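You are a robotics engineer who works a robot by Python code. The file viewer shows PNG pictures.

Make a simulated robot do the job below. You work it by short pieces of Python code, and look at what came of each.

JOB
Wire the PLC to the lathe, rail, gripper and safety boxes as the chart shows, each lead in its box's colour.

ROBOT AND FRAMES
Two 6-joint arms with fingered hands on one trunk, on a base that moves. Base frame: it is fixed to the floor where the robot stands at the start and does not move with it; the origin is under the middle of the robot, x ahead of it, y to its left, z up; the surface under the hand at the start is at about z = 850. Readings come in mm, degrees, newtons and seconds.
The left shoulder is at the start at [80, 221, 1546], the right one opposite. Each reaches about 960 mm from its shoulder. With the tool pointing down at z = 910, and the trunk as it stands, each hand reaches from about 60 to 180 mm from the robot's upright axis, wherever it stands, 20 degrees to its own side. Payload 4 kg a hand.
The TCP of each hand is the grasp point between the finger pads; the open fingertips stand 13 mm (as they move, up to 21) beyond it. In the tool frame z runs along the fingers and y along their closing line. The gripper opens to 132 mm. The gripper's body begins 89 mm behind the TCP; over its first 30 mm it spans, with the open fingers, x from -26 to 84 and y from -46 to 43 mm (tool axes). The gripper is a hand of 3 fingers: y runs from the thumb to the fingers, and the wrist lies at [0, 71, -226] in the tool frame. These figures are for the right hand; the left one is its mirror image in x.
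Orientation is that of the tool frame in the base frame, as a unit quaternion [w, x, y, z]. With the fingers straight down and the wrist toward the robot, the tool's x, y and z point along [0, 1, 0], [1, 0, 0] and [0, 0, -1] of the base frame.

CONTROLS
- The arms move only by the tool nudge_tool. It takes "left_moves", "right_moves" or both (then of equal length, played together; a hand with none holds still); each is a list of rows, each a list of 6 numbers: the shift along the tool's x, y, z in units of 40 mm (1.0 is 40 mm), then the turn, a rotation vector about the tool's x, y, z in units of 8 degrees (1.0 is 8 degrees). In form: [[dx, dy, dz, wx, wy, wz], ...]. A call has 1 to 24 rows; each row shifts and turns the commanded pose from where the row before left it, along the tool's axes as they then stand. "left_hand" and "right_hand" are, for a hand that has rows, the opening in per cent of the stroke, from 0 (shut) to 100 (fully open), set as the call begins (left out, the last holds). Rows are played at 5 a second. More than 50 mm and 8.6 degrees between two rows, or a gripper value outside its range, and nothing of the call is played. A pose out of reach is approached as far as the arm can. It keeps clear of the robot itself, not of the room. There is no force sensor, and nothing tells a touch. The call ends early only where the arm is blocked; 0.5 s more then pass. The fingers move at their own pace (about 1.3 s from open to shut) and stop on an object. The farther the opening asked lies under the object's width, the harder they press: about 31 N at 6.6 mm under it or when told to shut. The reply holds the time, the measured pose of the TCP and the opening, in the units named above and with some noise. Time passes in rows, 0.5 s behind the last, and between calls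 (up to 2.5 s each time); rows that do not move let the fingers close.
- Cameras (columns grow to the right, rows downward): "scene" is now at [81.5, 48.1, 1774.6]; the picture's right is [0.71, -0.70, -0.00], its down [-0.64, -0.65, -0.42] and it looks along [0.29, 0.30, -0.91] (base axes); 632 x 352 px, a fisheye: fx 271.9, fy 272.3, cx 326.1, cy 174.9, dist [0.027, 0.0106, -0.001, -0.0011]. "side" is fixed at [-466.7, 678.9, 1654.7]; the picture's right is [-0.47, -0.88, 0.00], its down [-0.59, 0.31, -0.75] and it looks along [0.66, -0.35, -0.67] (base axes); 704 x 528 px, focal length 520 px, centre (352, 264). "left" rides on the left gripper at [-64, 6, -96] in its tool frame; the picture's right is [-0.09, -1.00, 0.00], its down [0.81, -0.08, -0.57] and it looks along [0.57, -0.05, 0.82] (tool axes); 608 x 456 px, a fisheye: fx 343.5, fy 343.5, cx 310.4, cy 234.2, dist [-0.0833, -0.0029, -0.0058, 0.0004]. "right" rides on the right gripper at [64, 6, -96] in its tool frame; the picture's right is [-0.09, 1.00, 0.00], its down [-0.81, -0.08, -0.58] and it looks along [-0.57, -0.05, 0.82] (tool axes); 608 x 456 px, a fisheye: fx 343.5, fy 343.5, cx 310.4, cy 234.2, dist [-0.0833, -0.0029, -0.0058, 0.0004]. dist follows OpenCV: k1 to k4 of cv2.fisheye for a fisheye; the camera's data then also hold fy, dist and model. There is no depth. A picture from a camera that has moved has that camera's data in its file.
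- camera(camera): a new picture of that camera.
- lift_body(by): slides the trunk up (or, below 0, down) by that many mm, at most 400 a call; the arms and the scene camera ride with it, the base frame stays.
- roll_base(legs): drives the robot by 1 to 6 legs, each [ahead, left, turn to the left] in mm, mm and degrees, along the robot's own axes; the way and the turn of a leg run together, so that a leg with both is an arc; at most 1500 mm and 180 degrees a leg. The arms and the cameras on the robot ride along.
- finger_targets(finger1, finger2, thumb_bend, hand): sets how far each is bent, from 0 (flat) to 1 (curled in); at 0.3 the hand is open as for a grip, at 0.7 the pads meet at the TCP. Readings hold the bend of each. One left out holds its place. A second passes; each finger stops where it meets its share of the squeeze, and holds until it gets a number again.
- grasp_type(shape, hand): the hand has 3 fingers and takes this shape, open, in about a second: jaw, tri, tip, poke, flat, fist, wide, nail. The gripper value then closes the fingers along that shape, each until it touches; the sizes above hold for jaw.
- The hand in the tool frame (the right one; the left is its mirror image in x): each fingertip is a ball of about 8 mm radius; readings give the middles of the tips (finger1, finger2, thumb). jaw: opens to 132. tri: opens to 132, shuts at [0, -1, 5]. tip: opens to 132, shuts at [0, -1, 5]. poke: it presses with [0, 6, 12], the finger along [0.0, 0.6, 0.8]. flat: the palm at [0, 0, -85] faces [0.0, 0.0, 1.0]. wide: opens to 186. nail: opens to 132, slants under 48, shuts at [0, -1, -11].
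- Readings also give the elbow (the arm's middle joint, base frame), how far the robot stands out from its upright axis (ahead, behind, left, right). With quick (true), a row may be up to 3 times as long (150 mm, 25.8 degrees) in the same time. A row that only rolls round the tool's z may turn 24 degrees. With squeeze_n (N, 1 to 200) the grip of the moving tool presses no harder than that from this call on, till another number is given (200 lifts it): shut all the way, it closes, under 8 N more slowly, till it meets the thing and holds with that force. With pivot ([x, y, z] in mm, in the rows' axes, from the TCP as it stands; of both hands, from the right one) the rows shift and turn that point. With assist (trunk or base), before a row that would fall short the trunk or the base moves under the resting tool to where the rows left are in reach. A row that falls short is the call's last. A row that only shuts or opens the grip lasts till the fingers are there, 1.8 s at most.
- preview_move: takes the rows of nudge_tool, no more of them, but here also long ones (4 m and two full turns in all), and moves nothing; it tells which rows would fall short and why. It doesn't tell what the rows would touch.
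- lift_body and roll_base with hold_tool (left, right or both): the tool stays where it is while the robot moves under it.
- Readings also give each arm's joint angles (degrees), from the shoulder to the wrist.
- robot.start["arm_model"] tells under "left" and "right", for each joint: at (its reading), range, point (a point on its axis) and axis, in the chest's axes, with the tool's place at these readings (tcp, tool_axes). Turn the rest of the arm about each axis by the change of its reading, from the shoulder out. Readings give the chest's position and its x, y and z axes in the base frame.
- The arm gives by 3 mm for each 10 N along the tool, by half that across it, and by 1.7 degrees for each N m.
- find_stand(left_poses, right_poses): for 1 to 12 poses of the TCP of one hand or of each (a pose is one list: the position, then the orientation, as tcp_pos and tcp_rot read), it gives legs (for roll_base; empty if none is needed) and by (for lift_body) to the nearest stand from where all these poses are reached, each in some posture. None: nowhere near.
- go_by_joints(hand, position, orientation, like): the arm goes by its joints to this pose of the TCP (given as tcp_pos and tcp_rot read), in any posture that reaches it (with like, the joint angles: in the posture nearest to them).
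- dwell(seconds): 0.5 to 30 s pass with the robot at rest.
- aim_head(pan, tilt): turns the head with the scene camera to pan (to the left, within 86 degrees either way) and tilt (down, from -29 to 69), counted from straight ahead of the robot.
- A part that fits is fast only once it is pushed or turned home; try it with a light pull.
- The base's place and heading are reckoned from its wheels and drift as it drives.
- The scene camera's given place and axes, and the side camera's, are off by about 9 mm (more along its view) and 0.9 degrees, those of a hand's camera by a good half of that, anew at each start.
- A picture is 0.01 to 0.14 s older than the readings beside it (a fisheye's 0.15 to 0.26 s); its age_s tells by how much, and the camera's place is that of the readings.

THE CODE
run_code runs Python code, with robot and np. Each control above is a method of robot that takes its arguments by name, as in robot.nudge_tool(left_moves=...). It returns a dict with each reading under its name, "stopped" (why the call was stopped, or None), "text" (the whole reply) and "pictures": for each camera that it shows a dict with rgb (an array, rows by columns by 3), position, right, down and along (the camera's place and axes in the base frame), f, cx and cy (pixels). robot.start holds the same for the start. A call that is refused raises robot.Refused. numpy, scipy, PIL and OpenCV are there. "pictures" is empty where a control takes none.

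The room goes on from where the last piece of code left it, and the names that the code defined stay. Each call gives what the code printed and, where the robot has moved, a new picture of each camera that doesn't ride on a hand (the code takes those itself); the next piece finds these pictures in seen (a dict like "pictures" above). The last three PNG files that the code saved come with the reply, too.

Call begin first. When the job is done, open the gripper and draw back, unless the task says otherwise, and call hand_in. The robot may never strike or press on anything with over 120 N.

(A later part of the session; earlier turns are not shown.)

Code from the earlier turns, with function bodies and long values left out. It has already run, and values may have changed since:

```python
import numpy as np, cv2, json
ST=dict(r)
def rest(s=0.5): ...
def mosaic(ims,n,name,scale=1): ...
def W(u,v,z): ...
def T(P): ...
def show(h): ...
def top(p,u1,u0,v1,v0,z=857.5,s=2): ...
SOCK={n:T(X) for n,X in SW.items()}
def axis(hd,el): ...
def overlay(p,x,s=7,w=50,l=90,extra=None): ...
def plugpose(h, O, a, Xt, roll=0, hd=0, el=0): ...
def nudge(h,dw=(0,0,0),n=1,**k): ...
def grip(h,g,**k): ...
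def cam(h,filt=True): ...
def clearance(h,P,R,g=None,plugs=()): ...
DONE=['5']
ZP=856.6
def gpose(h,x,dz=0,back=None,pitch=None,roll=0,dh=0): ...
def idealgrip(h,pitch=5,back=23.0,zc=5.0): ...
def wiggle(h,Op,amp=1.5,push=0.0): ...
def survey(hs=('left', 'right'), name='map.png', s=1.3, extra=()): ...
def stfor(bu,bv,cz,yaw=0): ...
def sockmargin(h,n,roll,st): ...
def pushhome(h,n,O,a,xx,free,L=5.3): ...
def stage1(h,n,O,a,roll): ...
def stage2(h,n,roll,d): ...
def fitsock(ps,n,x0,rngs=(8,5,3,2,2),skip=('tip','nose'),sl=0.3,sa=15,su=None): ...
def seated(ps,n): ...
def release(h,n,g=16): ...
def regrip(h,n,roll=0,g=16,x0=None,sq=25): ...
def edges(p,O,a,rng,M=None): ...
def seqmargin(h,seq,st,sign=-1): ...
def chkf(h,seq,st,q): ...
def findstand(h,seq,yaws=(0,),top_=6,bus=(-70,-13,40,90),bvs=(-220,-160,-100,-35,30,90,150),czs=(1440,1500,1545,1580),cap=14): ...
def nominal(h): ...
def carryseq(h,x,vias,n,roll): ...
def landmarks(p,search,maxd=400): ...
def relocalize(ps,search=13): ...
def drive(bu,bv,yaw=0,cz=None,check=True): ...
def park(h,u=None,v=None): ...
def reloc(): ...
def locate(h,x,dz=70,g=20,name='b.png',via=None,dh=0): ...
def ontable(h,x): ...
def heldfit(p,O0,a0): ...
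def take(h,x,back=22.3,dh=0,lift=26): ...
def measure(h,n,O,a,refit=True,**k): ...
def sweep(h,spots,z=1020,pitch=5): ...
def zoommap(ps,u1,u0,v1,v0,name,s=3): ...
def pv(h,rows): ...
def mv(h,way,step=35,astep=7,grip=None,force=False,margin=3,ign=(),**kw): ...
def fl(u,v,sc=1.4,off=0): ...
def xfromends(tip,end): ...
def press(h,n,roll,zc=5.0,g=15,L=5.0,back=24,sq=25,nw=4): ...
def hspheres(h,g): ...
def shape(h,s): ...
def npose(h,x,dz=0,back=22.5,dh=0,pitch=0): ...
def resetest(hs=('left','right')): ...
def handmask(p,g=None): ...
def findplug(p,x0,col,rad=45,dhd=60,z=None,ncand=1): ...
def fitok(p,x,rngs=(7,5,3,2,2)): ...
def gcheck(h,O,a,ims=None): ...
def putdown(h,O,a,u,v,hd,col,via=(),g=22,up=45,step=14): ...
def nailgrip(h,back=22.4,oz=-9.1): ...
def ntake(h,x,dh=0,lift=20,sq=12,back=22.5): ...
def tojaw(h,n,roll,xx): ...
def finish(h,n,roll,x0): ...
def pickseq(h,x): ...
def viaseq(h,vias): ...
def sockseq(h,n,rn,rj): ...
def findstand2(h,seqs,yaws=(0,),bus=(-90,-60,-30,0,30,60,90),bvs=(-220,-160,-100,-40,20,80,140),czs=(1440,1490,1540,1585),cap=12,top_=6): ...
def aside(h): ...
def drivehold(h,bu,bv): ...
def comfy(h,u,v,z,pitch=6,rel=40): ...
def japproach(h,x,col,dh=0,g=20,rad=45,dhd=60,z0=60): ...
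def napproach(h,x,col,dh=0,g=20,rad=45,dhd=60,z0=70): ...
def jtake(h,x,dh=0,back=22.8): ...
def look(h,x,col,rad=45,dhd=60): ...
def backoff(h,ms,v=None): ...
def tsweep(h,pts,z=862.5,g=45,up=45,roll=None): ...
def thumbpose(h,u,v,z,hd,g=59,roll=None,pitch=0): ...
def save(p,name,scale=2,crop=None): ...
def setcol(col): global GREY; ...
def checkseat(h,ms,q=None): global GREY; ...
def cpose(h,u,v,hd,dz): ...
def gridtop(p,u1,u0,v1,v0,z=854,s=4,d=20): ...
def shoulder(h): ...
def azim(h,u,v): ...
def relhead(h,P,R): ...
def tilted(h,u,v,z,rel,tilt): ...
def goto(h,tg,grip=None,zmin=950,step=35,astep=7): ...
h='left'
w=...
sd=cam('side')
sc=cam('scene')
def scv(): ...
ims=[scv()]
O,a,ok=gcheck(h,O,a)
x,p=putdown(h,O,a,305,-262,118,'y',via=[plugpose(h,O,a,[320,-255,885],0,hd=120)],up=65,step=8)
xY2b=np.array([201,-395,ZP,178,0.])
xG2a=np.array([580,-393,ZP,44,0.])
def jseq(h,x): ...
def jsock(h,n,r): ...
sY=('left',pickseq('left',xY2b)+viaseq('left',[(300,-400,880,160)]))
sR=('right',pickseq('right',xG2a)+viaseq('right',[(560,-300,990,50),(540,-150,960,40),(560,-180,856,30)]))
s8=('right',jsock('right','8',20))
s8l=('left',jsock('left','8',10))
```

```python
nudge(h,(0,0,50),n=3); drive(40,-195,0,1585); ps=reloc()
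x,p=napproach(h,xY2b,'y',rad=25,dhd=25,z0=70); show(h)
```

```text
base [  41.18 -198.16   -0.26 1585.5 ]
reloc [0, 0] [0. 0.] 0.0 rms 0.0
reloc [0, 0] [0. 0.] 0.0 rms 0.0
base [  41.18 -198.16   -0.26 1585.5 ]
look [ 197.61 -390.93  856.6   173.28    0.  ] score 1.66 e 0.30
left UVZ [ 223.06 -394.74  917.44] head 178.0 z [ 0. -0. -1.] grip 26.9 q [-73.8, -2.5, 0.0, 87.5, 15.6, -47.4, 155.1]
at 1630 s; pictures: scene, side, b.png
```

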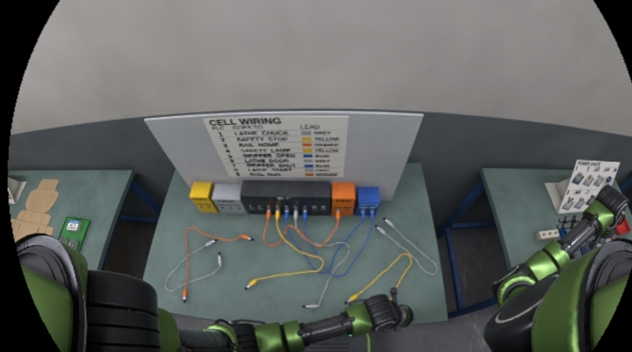

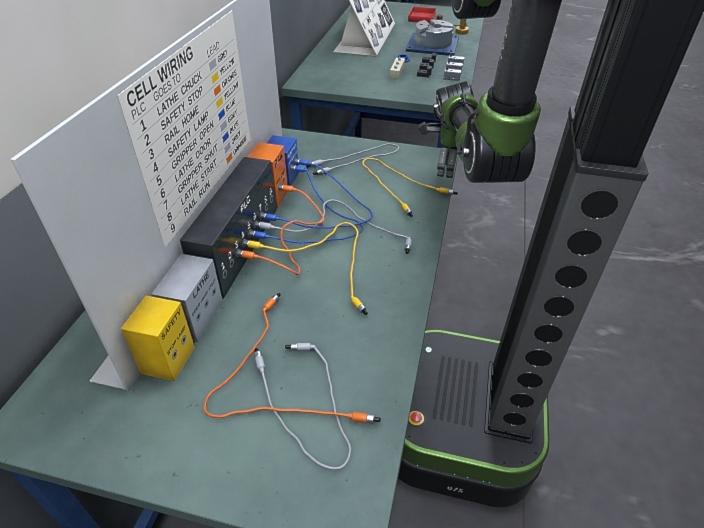

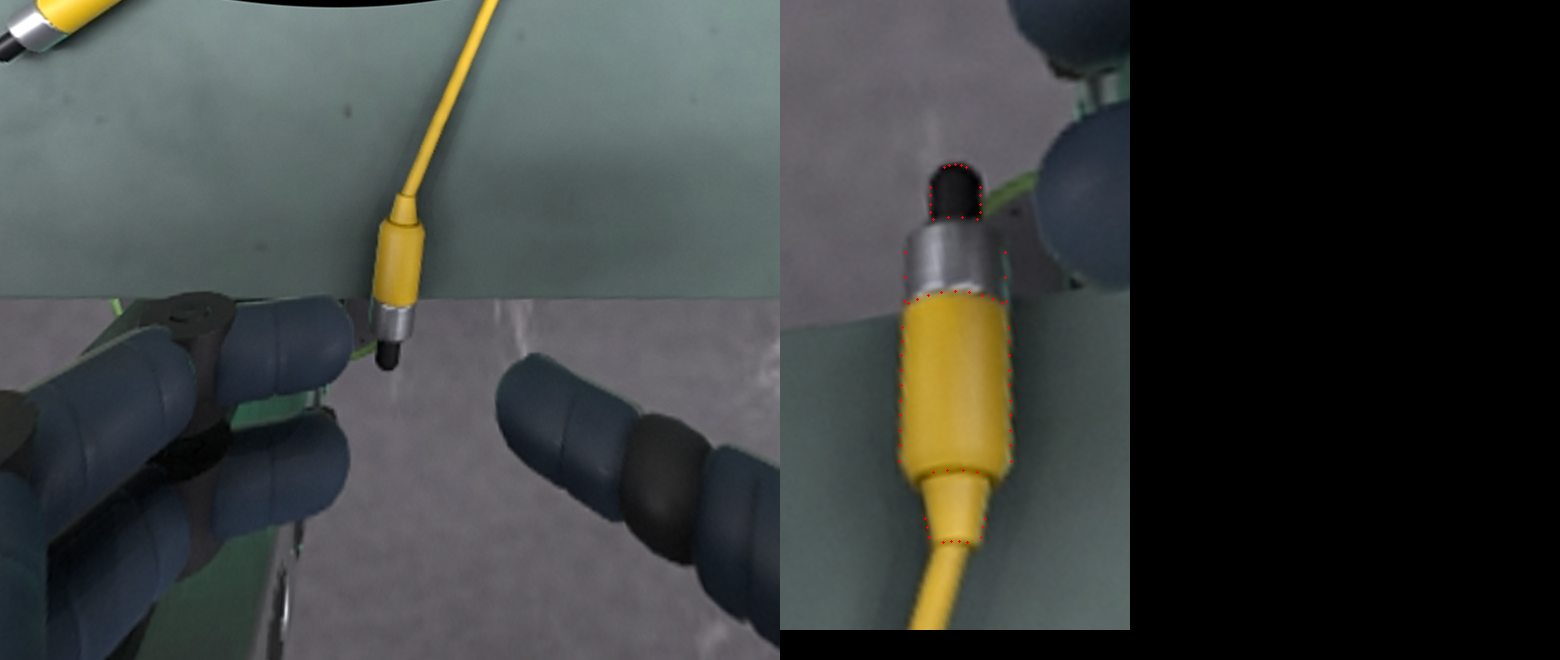

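```python
import inspect
x,p=look(h,x,'y',45,60); print(x)
mosaic([top(p,x[0]+110,x[0]-110,x[1]+130,x[1]-130,z=ZP,s=3),overlay(p,x)],2,'b.png')
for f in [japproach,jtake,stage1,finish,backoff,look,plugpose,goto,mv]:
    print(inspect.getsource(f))
```

```text
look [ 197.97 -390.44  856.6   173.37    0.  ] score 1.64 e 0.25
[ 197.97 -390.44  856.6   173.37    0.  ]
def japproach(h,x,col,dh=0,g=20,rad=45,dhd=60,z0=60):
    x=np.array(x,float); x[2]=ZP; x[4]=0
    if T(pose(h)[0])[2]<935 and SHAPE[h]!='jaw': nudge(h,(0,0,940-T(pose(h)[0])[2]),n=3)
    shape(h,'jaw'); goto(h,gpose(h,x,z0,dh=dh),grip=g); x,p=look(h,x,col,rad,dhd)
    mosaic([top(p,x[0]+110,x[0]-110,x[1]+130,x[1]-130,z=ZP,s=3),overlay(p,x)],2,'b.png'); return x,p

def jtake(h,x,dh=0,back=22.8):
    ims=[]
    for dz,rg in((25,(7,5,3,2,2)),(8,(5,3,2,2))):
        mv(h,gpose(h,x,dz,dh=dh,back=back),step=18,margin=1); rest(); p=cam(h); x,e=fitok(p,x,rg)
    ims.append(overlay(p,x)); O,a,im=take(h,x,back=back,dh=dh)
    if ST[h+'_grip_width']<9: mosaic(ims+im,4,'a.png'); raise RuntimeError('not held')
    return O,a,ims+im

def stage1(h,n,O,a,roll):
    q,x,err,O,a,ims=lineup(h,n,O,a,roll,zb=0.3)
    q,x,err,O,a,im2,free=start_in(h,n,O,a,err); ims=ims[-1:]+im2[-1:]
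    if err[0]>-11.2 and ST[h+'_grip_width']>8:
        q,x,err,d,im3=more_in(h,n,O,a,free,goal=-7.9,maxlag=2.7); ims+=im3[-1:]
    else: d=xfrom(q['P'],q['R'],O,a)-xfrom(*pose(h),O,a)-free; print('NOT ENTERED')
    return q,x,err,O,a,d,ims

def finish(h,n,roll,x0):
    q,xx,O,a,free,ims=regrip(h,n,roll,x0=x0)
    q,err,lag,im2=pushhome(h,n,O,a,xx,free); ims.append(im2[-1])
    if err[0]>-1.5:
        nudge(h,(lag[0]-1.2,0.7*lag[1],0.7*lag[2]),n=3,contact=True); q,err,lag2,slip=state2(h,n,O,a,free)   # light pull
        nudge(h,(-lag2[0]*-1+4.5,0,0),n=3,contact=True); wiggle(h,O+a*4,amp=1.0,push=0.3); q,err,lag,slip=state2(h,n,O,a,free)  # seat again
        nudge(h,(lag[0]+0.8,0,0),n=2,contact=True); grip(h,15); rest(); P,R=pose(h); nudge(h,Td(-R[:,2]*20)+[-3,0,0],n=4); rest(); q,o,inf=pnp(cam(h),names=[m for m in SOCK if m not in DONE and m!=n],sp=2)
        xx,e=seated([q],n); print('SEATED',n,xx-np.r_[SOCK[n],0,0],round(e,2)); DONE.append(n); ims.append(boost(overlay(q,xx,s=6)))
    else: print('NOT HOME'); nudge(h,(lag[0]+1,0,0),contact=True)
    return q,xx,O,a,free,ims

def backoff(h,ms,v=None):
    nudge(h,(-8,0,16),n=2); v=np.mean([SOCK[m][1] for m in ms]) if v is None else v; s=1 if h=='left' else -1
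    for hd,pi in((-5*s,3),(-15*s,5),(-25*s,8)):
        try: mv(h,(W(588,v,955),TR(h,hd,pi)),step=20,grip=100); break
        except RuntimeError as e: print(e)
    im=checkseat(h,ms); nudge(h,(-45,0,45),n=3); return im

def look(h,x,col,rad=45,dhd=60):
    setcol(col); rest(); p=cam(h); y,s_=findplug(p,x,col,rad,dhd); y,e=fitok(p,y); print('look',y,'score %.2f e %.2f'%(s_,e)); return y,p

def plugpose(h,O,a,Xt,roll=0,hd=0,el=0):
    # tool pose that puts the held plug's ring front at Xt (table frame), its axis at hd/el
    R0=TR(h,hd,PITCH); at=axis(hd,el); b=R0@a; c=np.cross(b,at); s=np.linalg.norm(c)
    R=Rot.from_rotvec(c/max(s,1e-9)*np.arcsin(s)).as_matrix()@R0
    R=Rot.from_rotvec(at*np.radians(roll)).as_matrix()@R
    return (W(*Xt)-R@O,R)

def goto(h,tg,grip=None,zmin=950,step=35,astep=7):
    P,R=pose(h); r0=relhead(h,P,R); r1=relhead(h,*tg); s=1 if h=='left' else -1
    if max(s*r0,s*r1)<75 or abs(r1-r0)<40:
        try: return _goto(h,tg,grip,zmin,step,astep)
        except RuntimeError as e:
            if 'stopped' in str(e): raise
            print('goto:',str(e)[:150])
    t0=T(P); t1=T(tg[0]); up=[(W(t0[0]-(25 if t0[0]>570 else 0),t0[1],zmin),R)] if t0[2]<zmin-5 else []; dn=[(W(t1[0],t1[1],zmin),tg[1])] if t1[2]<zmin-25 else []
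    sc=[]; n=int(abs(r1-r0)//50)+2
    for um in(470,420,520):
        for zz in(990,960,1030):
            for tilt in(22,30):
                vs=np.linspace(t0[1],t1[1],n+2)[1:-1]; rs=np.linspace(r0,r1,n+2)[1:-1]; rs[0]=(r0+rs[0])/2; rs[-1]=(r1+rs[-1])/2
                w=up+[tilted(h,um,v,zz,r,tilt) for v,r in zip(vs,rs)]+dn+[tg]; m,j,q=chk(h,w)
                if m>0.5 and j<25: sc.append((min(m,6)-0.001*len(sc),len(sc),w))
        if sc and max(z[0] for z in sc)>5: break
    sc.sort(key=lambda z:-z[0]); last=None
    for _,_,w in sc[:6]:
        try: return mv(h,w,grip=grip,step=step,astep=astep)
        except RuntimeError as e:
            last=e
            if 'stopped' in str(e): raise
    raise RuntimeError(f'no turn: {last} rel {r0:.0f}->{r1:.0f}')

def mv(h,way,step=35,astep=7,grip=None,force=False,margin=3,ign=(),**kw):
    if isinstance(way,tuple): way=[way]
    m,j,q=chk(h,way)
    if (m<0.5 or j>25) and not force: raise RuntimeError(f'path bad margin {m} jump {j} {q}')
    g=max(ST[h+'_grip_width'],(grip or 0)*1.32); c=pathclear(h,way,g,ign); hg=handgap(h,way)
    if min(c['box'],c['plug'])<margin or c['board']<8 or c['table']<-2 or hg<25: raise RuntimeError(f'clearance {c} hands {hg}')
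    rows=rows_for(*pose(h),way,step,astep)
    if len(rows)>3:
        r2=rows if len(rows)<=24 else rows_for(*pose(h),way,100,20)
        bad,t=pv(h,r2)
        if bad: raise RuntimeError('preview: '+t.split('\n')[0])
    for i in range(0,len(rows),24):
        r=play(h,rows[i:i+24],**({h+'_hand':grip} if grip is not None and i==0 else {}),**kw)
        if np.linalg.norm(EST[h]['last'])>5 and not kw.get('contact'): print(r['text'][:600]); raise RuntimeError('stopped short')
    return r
at 1631 s; pictures: scene, side, b.png
```

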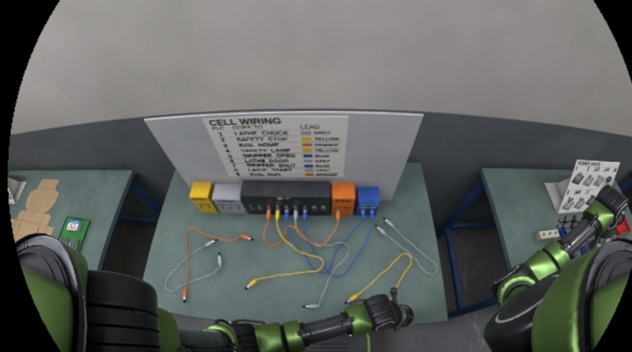

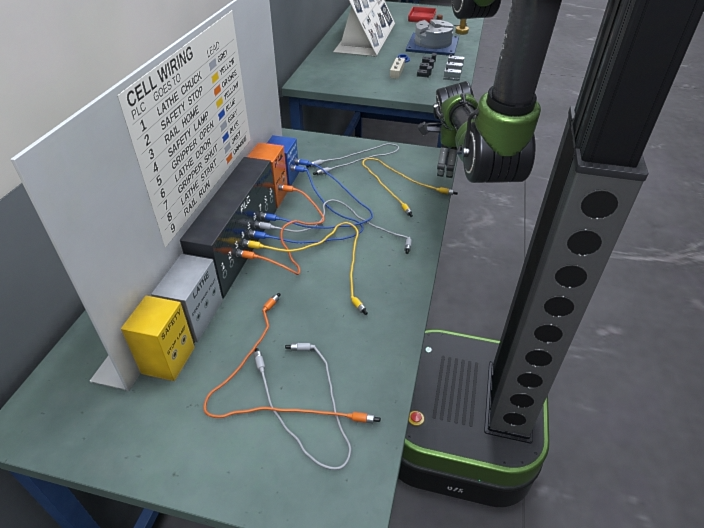

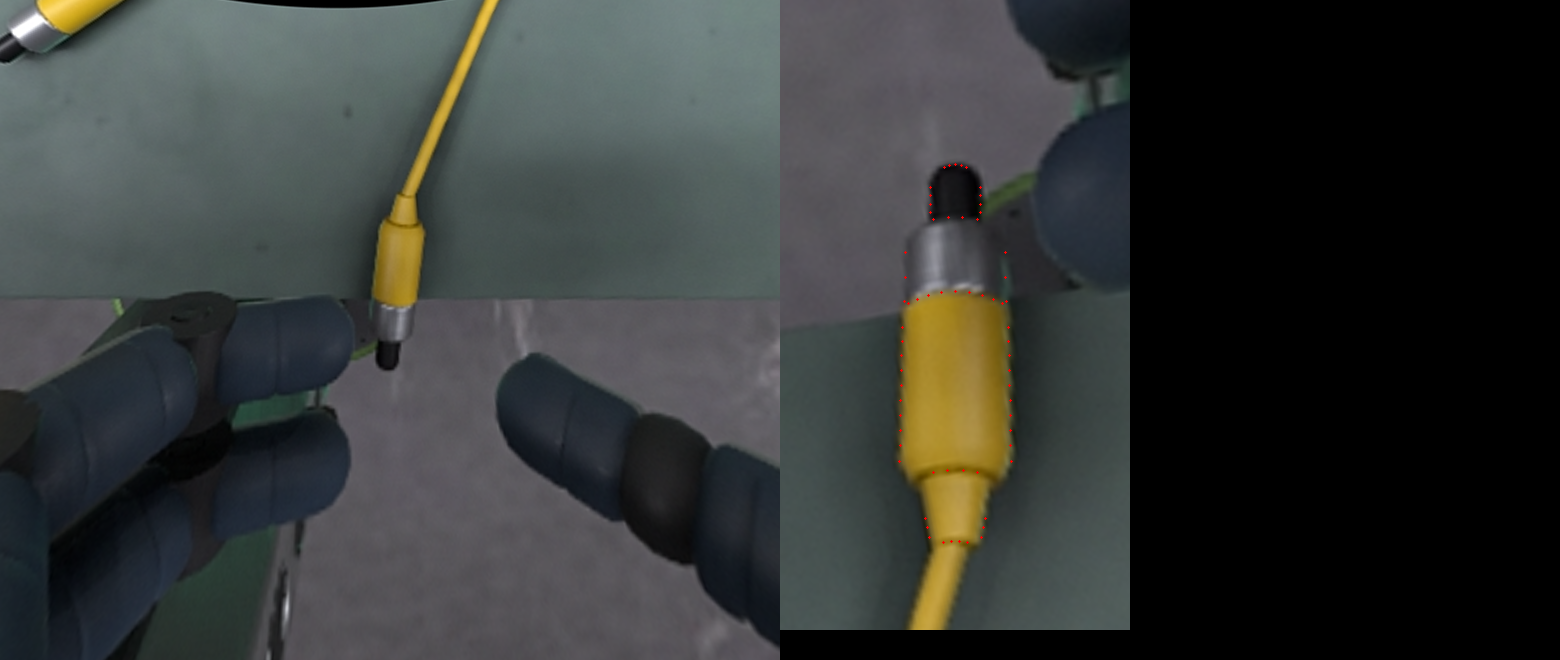

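```python
O,a,ims=ntake(h,x,back=23); O,a,ok=gcheck(h,O,a,ims); print(ok); mosaic(ims,5,'a.png')
```

```text
O [22.38  0.92 -9.09] a [1. 0. 0.] e 0.30 z 848.1
held [24.02 -2.06 -9.09] [ 1.   -0.01 -0.  ] 0.38 13.1
lifted [24.11 -1.88 -9.09] [ 1.   -0.01 -0.  ] 0.45 12.3
  grip [24.12 -1.88 -9.09] [ 1.   -0.01 -0.  ] e 0.44 w 12.3 at [ 195.55 -391.15  873.81  173.92    0.09]
True
at 1640 s; pictures: scene, side, a.png
```

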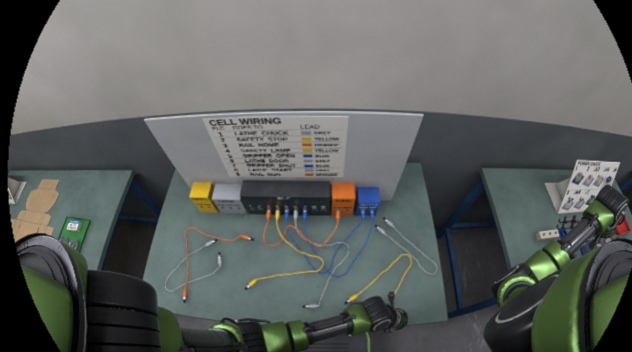

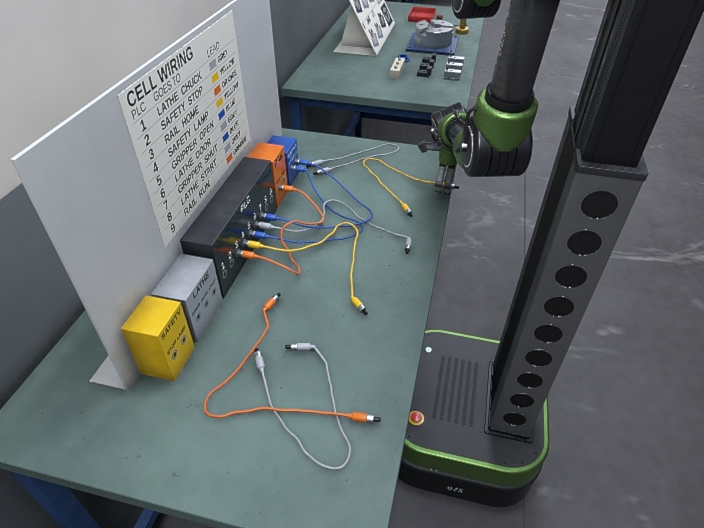

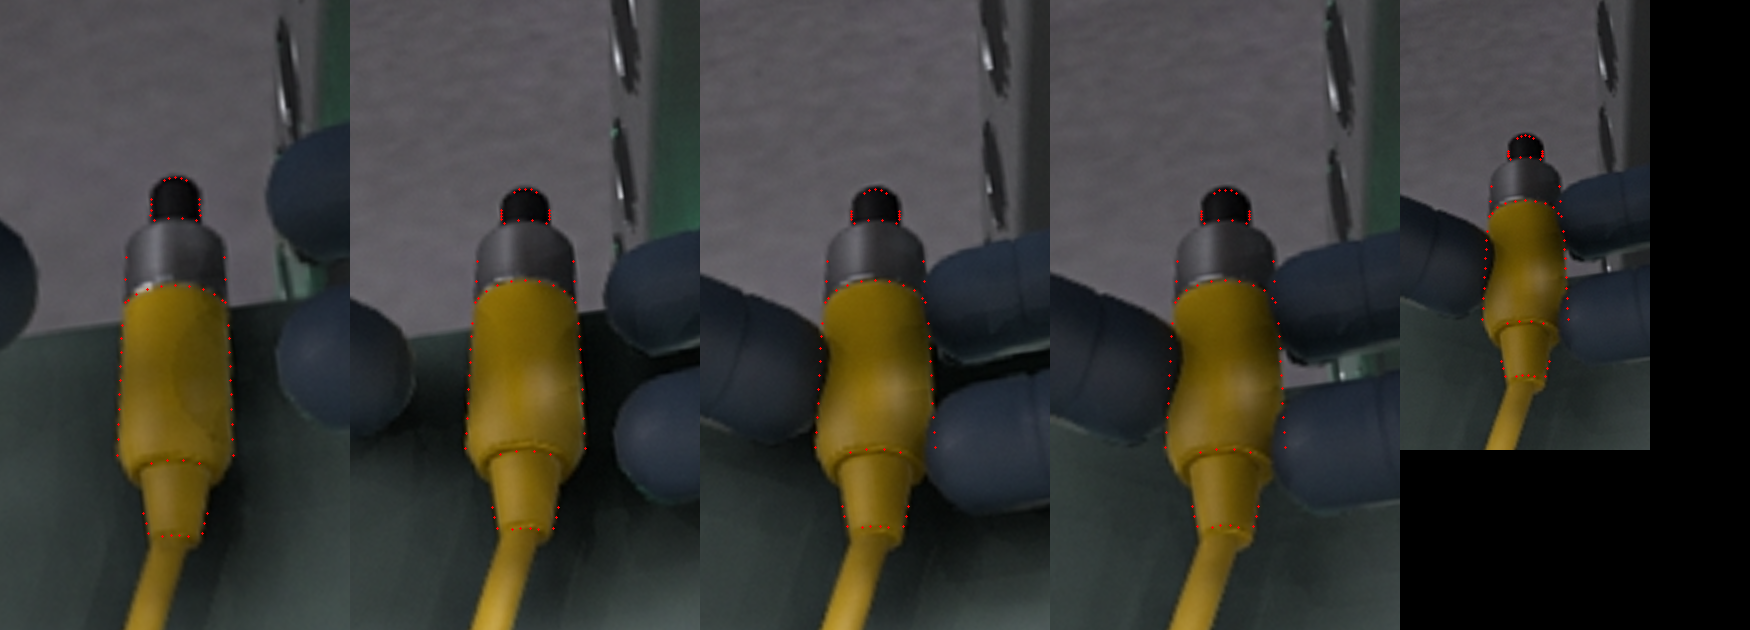

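```python
x,p=putdown(h,O,a,268,-350,135,'y',via=[plugpose(h,O,a,[235,-372,ZP+22],0,hd=155)]); xY2b=x.copy()
mosaic([top(p,x[0]+150,x[0]-110,x[1]+150,x[1]-150,z=ZP,s=3),overlay(p,x)],2,'b.png')
```

```text
look [ 263.74 -341.63  856.6   117.85    0.  ] score 1.40 e 0.30
at 1647 s; pictures: scene, side, b.png
```

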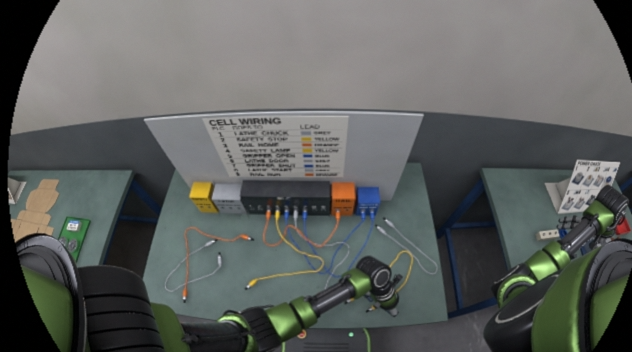

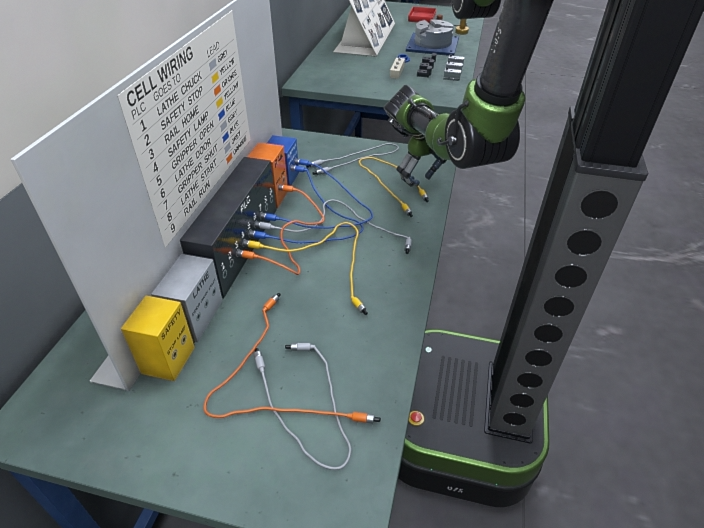

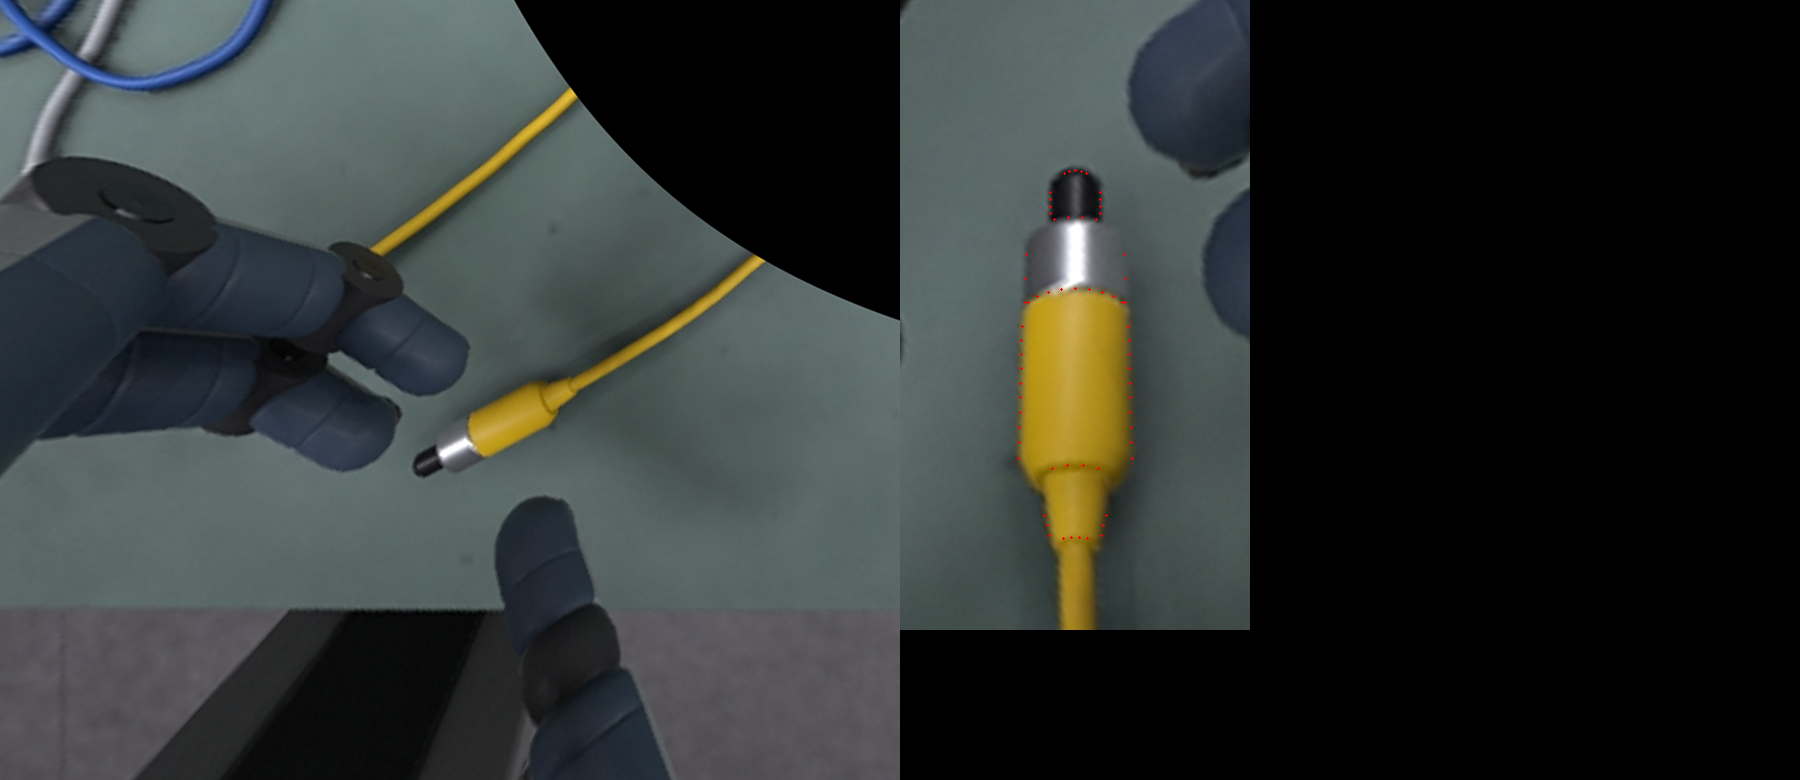

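```python
h='left'; nudge(h,(0,0,70),n=3); shape(h,'jaw'); goto(h,comfy(h,420,20,1040),grip=100)
ps=reloc()
xG2a=np.array([580,-393,ZP,44,0.]); h='right'
for nm,sq in (('pick',pickseq(h,xG2a)),('via',pickseq(h,xG2a)+viaseq(h,[(560,-400,1000,40),(540,-380,1130,30),(520,-250,1050,10)])+sockseq(h,'8',28,20))):
    print(nm,seqmargin(h,sq,ST))
```

```text
reloc [14, 0] [-0.74  0.43] -0.08 rms 0.19
reloc [13, 0] [0.01 0.02] -0.0 rms 0.19
base [  42.2  -199.39   -0.17 1585.4 ]
pick (np.float64(46.88774336002928), array([  -9.17,    3.91,    0.  ,   78.88,  -36.75,  -62.46, -113.31]))
via (np.float64(-0.3015265251221848), array([  -9.17,    3.91,    0.  ,   78.88,  -36.75,  -62.46, -113.31]))
at 1658 s; pictures: scene, side
```

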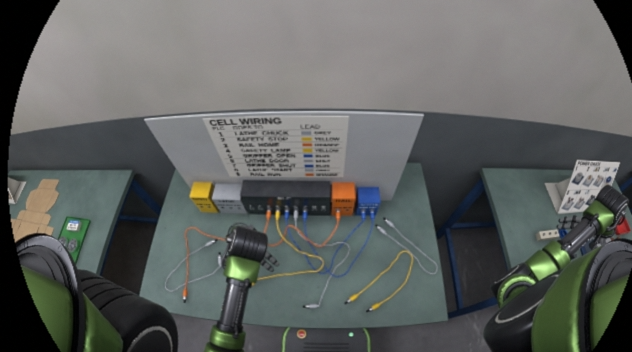

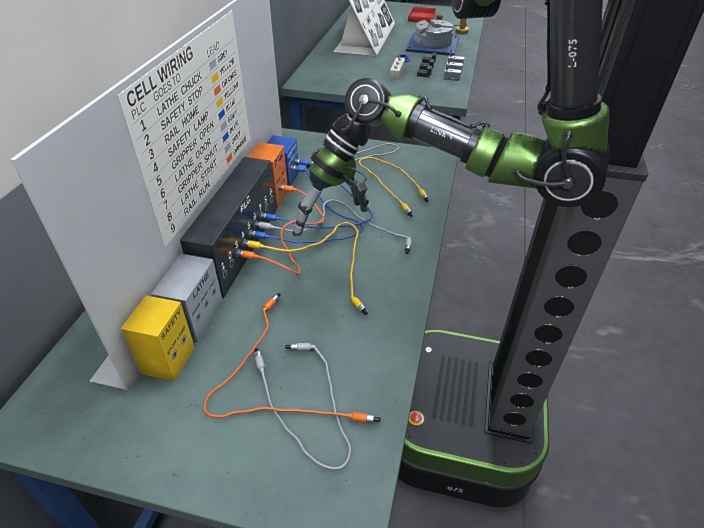

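```python
h='right'
print('sock',seqmargin(h,sockseq(h,'8',28,20),ST),seqmargin(h,jsock(h,'8',20),ST))
for v in [(560,-400,1000,40),(540,-380,1130,30),(540,-380,1130,30,20),(540,-380,1130,50,20),(520,-250,1050,10),(520,-250,1050,20,25)]:
    print(v,seqmargin(h,viaseq(h,[v]),ST))
out=findstand2(h,[(h,pickseq(h,xG2a)+viaseq(h,[(560,-400,1000,44,10),(540,-380,1130,40,20),(520,-250,1050,20,25)])+sockseq(h,'8',28,20))],bus=(0,40,70,100),bvs=(-230,-200,-160,-120,-80),czs=(1540,1585))
```

```text
sock (np.float64(13.742877847347433), array([-29.43,  18.53,   0.  ,  59.47, -10.77, -84.11, -58.86])) (np.float64(24.289946078775163), array([-32.45,  18.84,   0.  ,  62.04, -18.36, -90.02, -54.52]))
(560, -400, 1000, 40) (np.float64(38.40137277715763), array([  -9.27,   -0.21,    0.  ,   97.47,  -34.83,  -76.6 , -118.76]))
(540, -380, 1130, 30) (np.float64(12.55760536274579), array([ -14.16,    3.05,    0.  ,  115.99,  -39.55, -102.44, -120.48]))
(540, -380, 1130, 30, 20) (np.float64(5.483873121906129), array([  -3.42,    7.81,    0.  ,  112.19,  -19.18, -109.52, -124.68]))
(540, -380, 1130, 50, 20) (np.float64(10.877733820850537), array([  -2.75,    8.74,    0.  ,  110.99,  -14.03, -104.12, -142.54]))
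(520, -250, 1050, 10) (np.float64(-0.301526525122199), array([ -33.04,    8.63,    0.  ,   95.23,  -41.18, -115.3 ,  -81.35]))
(520, -250, 1050, 20, 25) (np.float64(9.36836793417605), array([ -19.64,    5.25,    0.  ,  101.14,  -15.88, -105.63,  -94.74]))
([12.7], (40, -80, 0, 1585))
([11.3], (40, -120, 0, 1585))
([11.6], (70, -80, 0, 1585))
([9.9], (40, -160, 0, 1585))
([10.3], (70, -120, 0, 1585))
([11.0], (100, -80, 0, 1585))
at 1658 s; pictures: none, as the robot has not moved
```

```python
mv('left',comfy('left',400,170,1060))
h='right'; goto(h,comfy(h,480,-470,1040),grip=100)
x,p=napproach(h,xG2a,'g',z0=85,rad=30,dhd=30)
```

```text
look [ 582.11 -393.47  856.6    43.18   -0.  ] score 1.57 e 0.26
at 1668 s; pictures: scene, side, b.png
```

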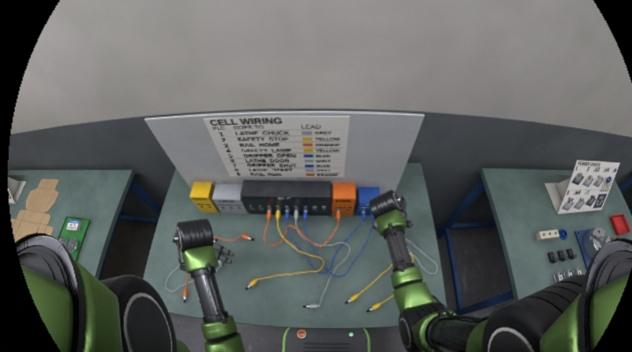

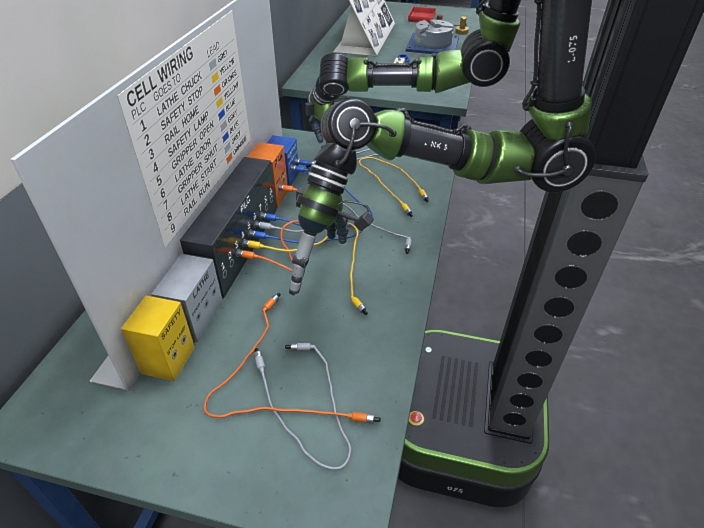

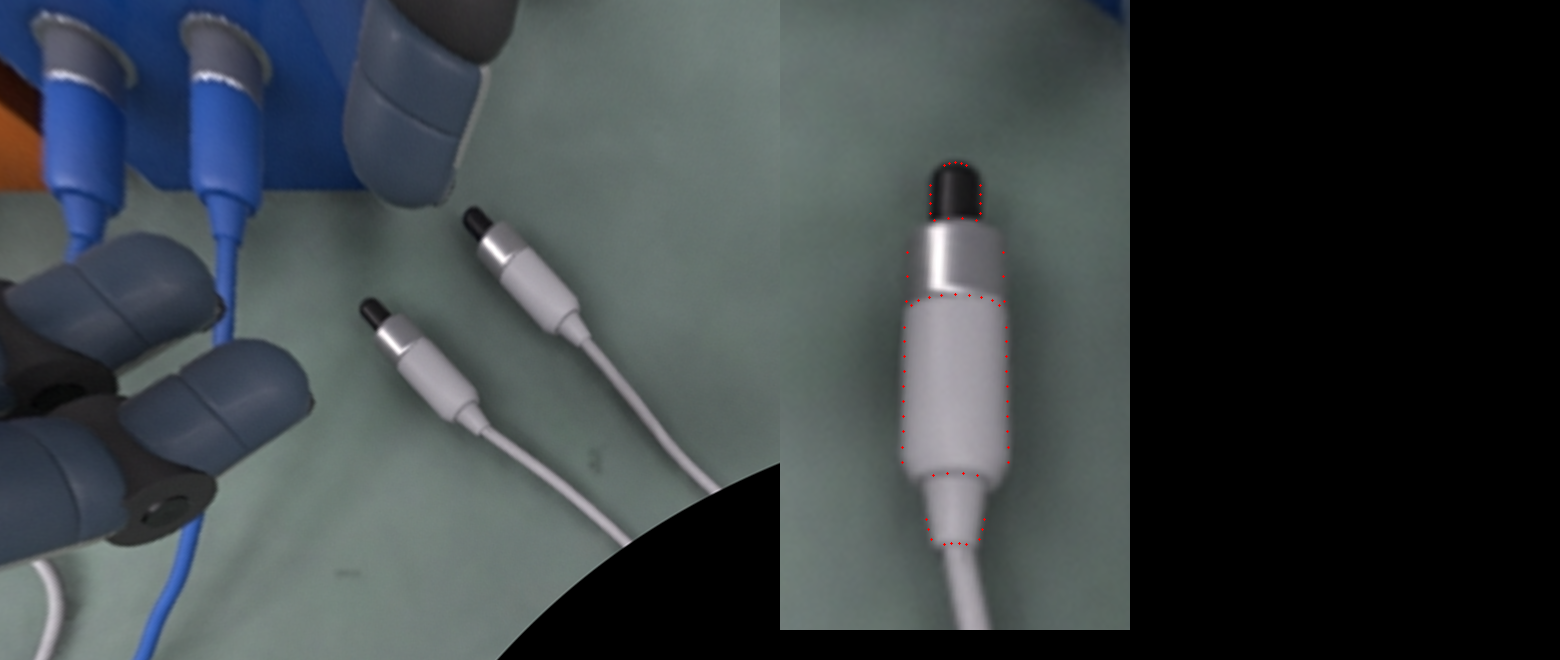

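```python
print(SOCK['SHUT'],SOCK['OPEN'])
def cabdist(h,P,R,pts,g=26):
    S=hspheres(h,g); C=T(P+S[:,:3]@R.T); pts=np.array(pts,float); L=np.vstack([np.linspace(pts[i],pts[i+1],20) for i in range(len(pts)-1)])
    D=np.linalg.norm(C[:,None]-L[None],axis=2)-S[:,3:4]-2.5; i,j=np.unravel_index(D.argmin(),D.shape); return D.min(),C[i],L[j]
v=SOCK['SHUT'][1]; cab=[(586,v,900),(560,v,895),(535,v+2,882),(510,v+6,866),(480,v+15,855)]
for dz in(24,12,0): print(dz,cabdist(h,*npose(h,x,dz,back=22),cab),clearance(h,*npose(h,x,dz,back=22),26,DONE))
```

```text
[ 633.2  -365.79  900.17] [ 633.2  -330.75  900.17]
24 (np.float64(-9.322120641138289), array([ 542.31, -365.68,  888.4 ]), array([ 542.89, -364.42,  886.11])) {'box': np.float64(30.721983115546223), 'board': np.float64(83.50155526012372), 'table': np.float64(24.899999999999977), 'plug': np.float64(25.456785054233457)}
12 (np.float64(-11.00528994872699), array([ 540.16, -363.38,  885.97]), array([ 540.26, -364.21,  884.74])) {'box': np.float64(26.780384886579128), 'board': np.float64(83.50155526012372), 'table': np.float64(12.899999999999977), 'plug': np.float64(31.94077484871829)}
0 (np.float64(-10.050125912336846), array([ 538.01, -361.09,  883.54]), array([ 537.63, -364.  ,  883.37])) {'box': np.float64(26.203351298303126), 'board': np.float64(83.50155526012372), 'table': np.float64(0.8999999999999773), 'plug': np.float64(31.044880526996238)}
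at 1668 s; pictures: none, as the robot has not moved
```

```python
nudge(h,(-10,0,25),n=2); shape(h,'jaw'); grip(h,20)
xb=np.array([612,-432,ZP,44,0.]); xb,_=look(h,xb,'g',15,15); xG2b=xb.copy()
pl=[xb[:3]+T(W(0,0,0)+axis(xb[3],0))*0+np.array([np.cos(np.radians(xb[3])),np.sin(np.radians(xb[3])),0])*t for t in(10,-40)]
for dz in(40,24,12,0): print(dz,cabdist(h,*gpose(h,x,dz,back=22),cab),cabdist(h,*gpose(h,x,dz,back=22),pl)[0]-4.5,clearance(h,*gpose(h,x,dz,back=22),26,DONE))
```

```text
look [ 612.73 -427.67  856.6    42.46    0.  ] score 1.66 e 0.18
40 (np.float64(7.725840255134392), array([ 556.46, -381.41,  905.34]), array([ 560.  , -365.79,  895.  ])) 34.17920745366516 {'box': np.float64(53.38750536603973), 'board': np.float64(94.25175281330053), 'table': np.float64(40.767578930213745), 'plug': np.float64(21.958316853822847)}
24 (np.float64(0.6512190016873287), array([ 549.36, -374.58,  899.11]), array([ 553.42, -365.27,  891.58])) 21.009590438554554 {'box': np.float64(45.24822166701938), 'board': np.float64(94.25175281330053), 'table': np.float64(24.767578930213745), 'plug': np.float64(24.70194823559722)}
12 (np.float64(-2.069482551831932), array([ 549.36, -374.58,  887.11]), array([ 549.47, -364.95,  889.53])) 13.028119732222347 {'box': np.float64(38.00068605055587), 'board': np.float64(94.25175281330053), 'table': np.float64(12.767578930213745), 'plug': np.float64(28.77257986352141)}
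0 (np.float64(-4.0187793998740045), array([ 546.87, -372.7 ,  885.23]), array([ 545.53, -364.64,  887.47])) 6.9969130166731635 {'box': np.float64(32.99118269841616), 'board': np.float64(94.25175281330053), 'table': np.float64(0.7675789302137446), 'plug': np.float64(31.417593175590817)}
at 1672 s; pictures: scene, side
```

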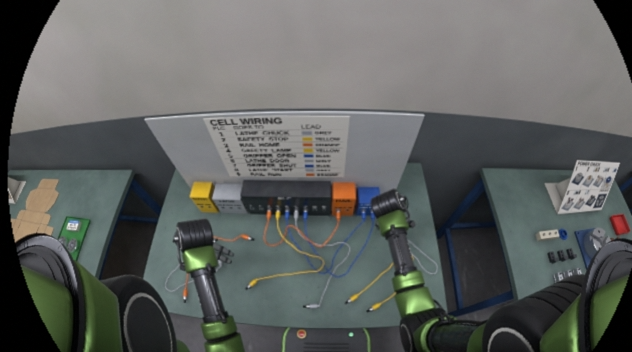

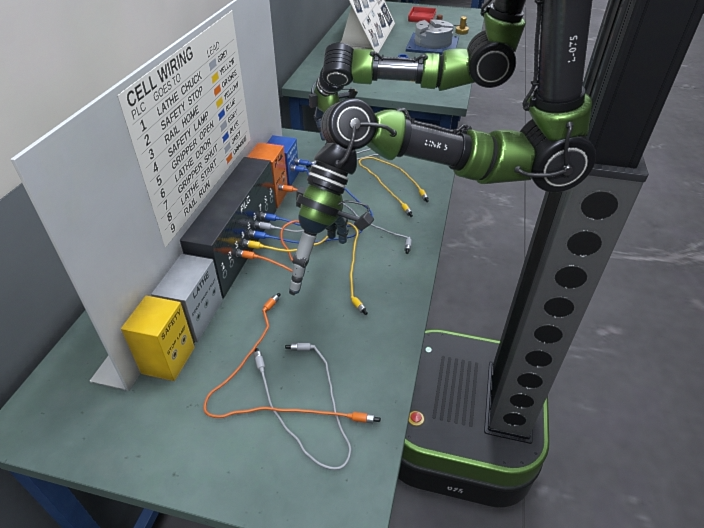

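```python
mv(h,gpose(h,x,60),step=18); x,p=look(h,x,'g',15,15)
O,a,ims=jtake(h,x,back=22); mosaic(ims,5,'a.png')
```

```text
look [ 582.21 -393.06  856.6    43.2    -0.  ] score 1.58 e 0.29
 O [-22.19  -0.43   9.78] a [-1.    0.01  0.05] e 0.63 cmd [ 565.64 -408.36  864.  ] read [ 564.34 -406.36  863.1 ]
{'body': 0.92, 'end': 2.39, 'front': -0.29, 'joint': 0.49, 'neck': 0.96, 'nose': -0.15, 'relief': -0.33, 'ring': 0.88, 'tip': 0.22}
held [-21.43  -0.2    9.73] [-1.    0.02  0.05] 0.25 12.3
lifted [-21.93   0.09   9.76] [-1.   -0.01  0.05] 0.29 11.9
at 1681 s; pictures: scene, side, a.png
```

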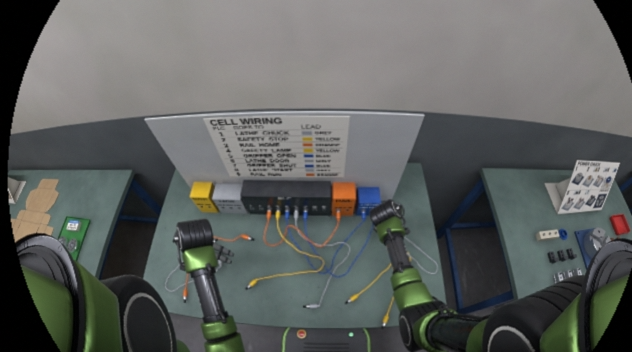

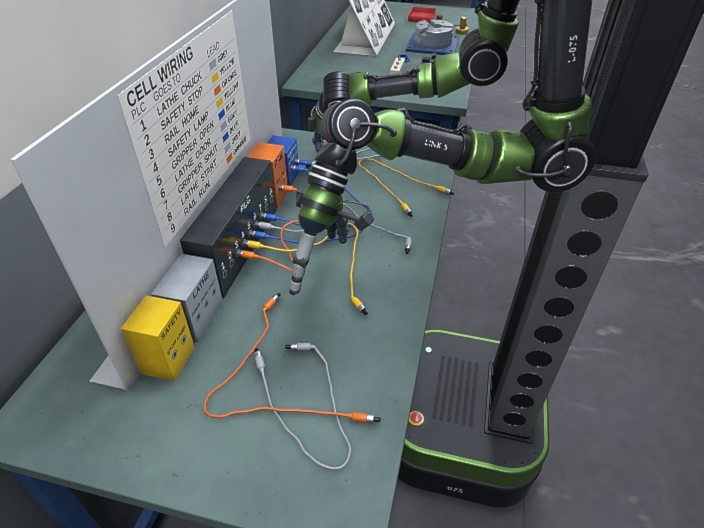

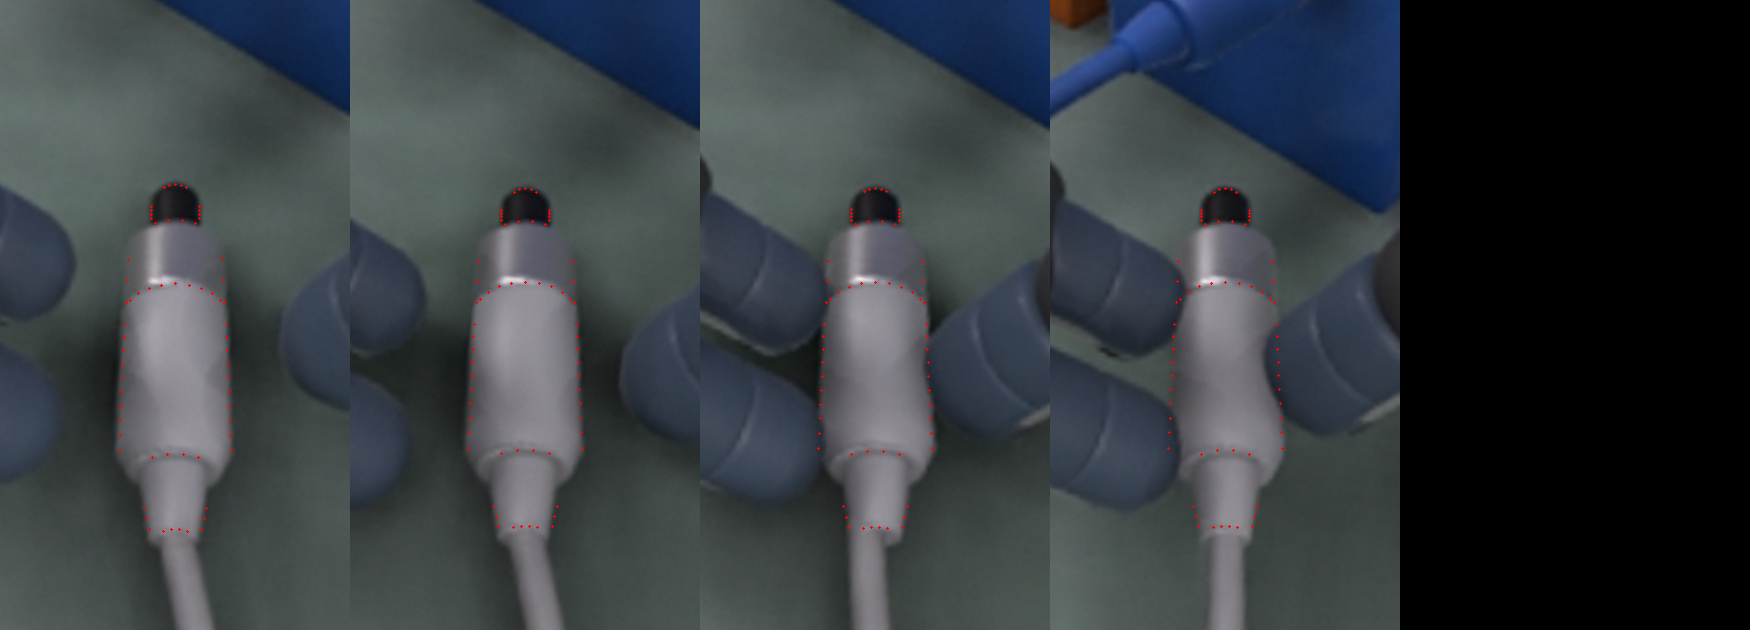

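```python
ps_=robot.camera(camera='side')['pictures']['side']; pc=robot.camera(camera='scene')['pictures']['scene']
A=cv2.resize(np.asarray(ps_['rgb'])[120:260,300:480],None,fx=5,fy=5,interpolation=cv2.INTER_CUBIC); B=cv2.resize(np.asarray(pc['rgb'])[200:340,320:470],None,fx=5,fy=5,interpolation=cv2.INTER_CUBIC)
mosaic([A,B],2,'a.png')
```

```text
at 1681 s; pictures: a.png
```

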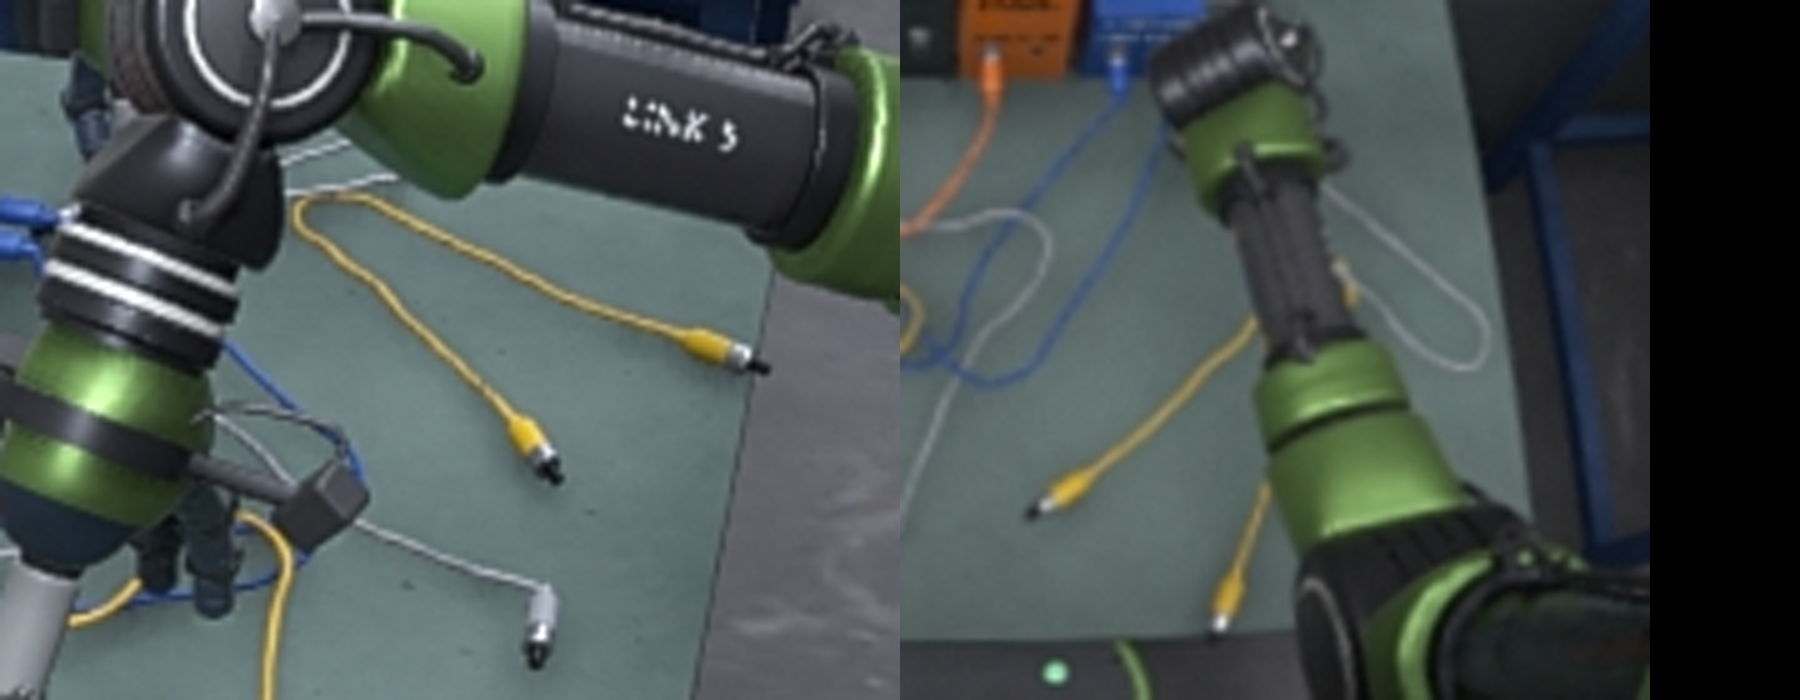

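```python
mv('left',[comfy('left',380,380,1100)],step=45)
def sidecrop(r0=110,r1=260,c0=280,c1=480,k=4.5):
    p=robot.camera(camera='side')['pictures']['side']; return cv2.resize(np.asarray(p['rgb'])[r0:r1,c0:c1],None,fx=k,fy=k,interpolation=cv2.INTER_CUBIC)
ims=[sidecrop()]
mv(h,[plugpose(h,O,a,[572,-412,915],0,hd=43),plugpose(h,O,a,[555,-430,960],5,hd=43)],step=12,astep=4); O,a,ok=gcheck(h,O,a); ims.append(sidecrop())
mosaic(ims,2,'a.png')
```

```text
grip [-21.3    0.02   9.72] [-1.    0.    0.05] e 0.34 w 12.6 at [ 554.33 -429.82  959.03   43.32   -0.03]
at 1686 s; pictures: scene, side, a.png
```

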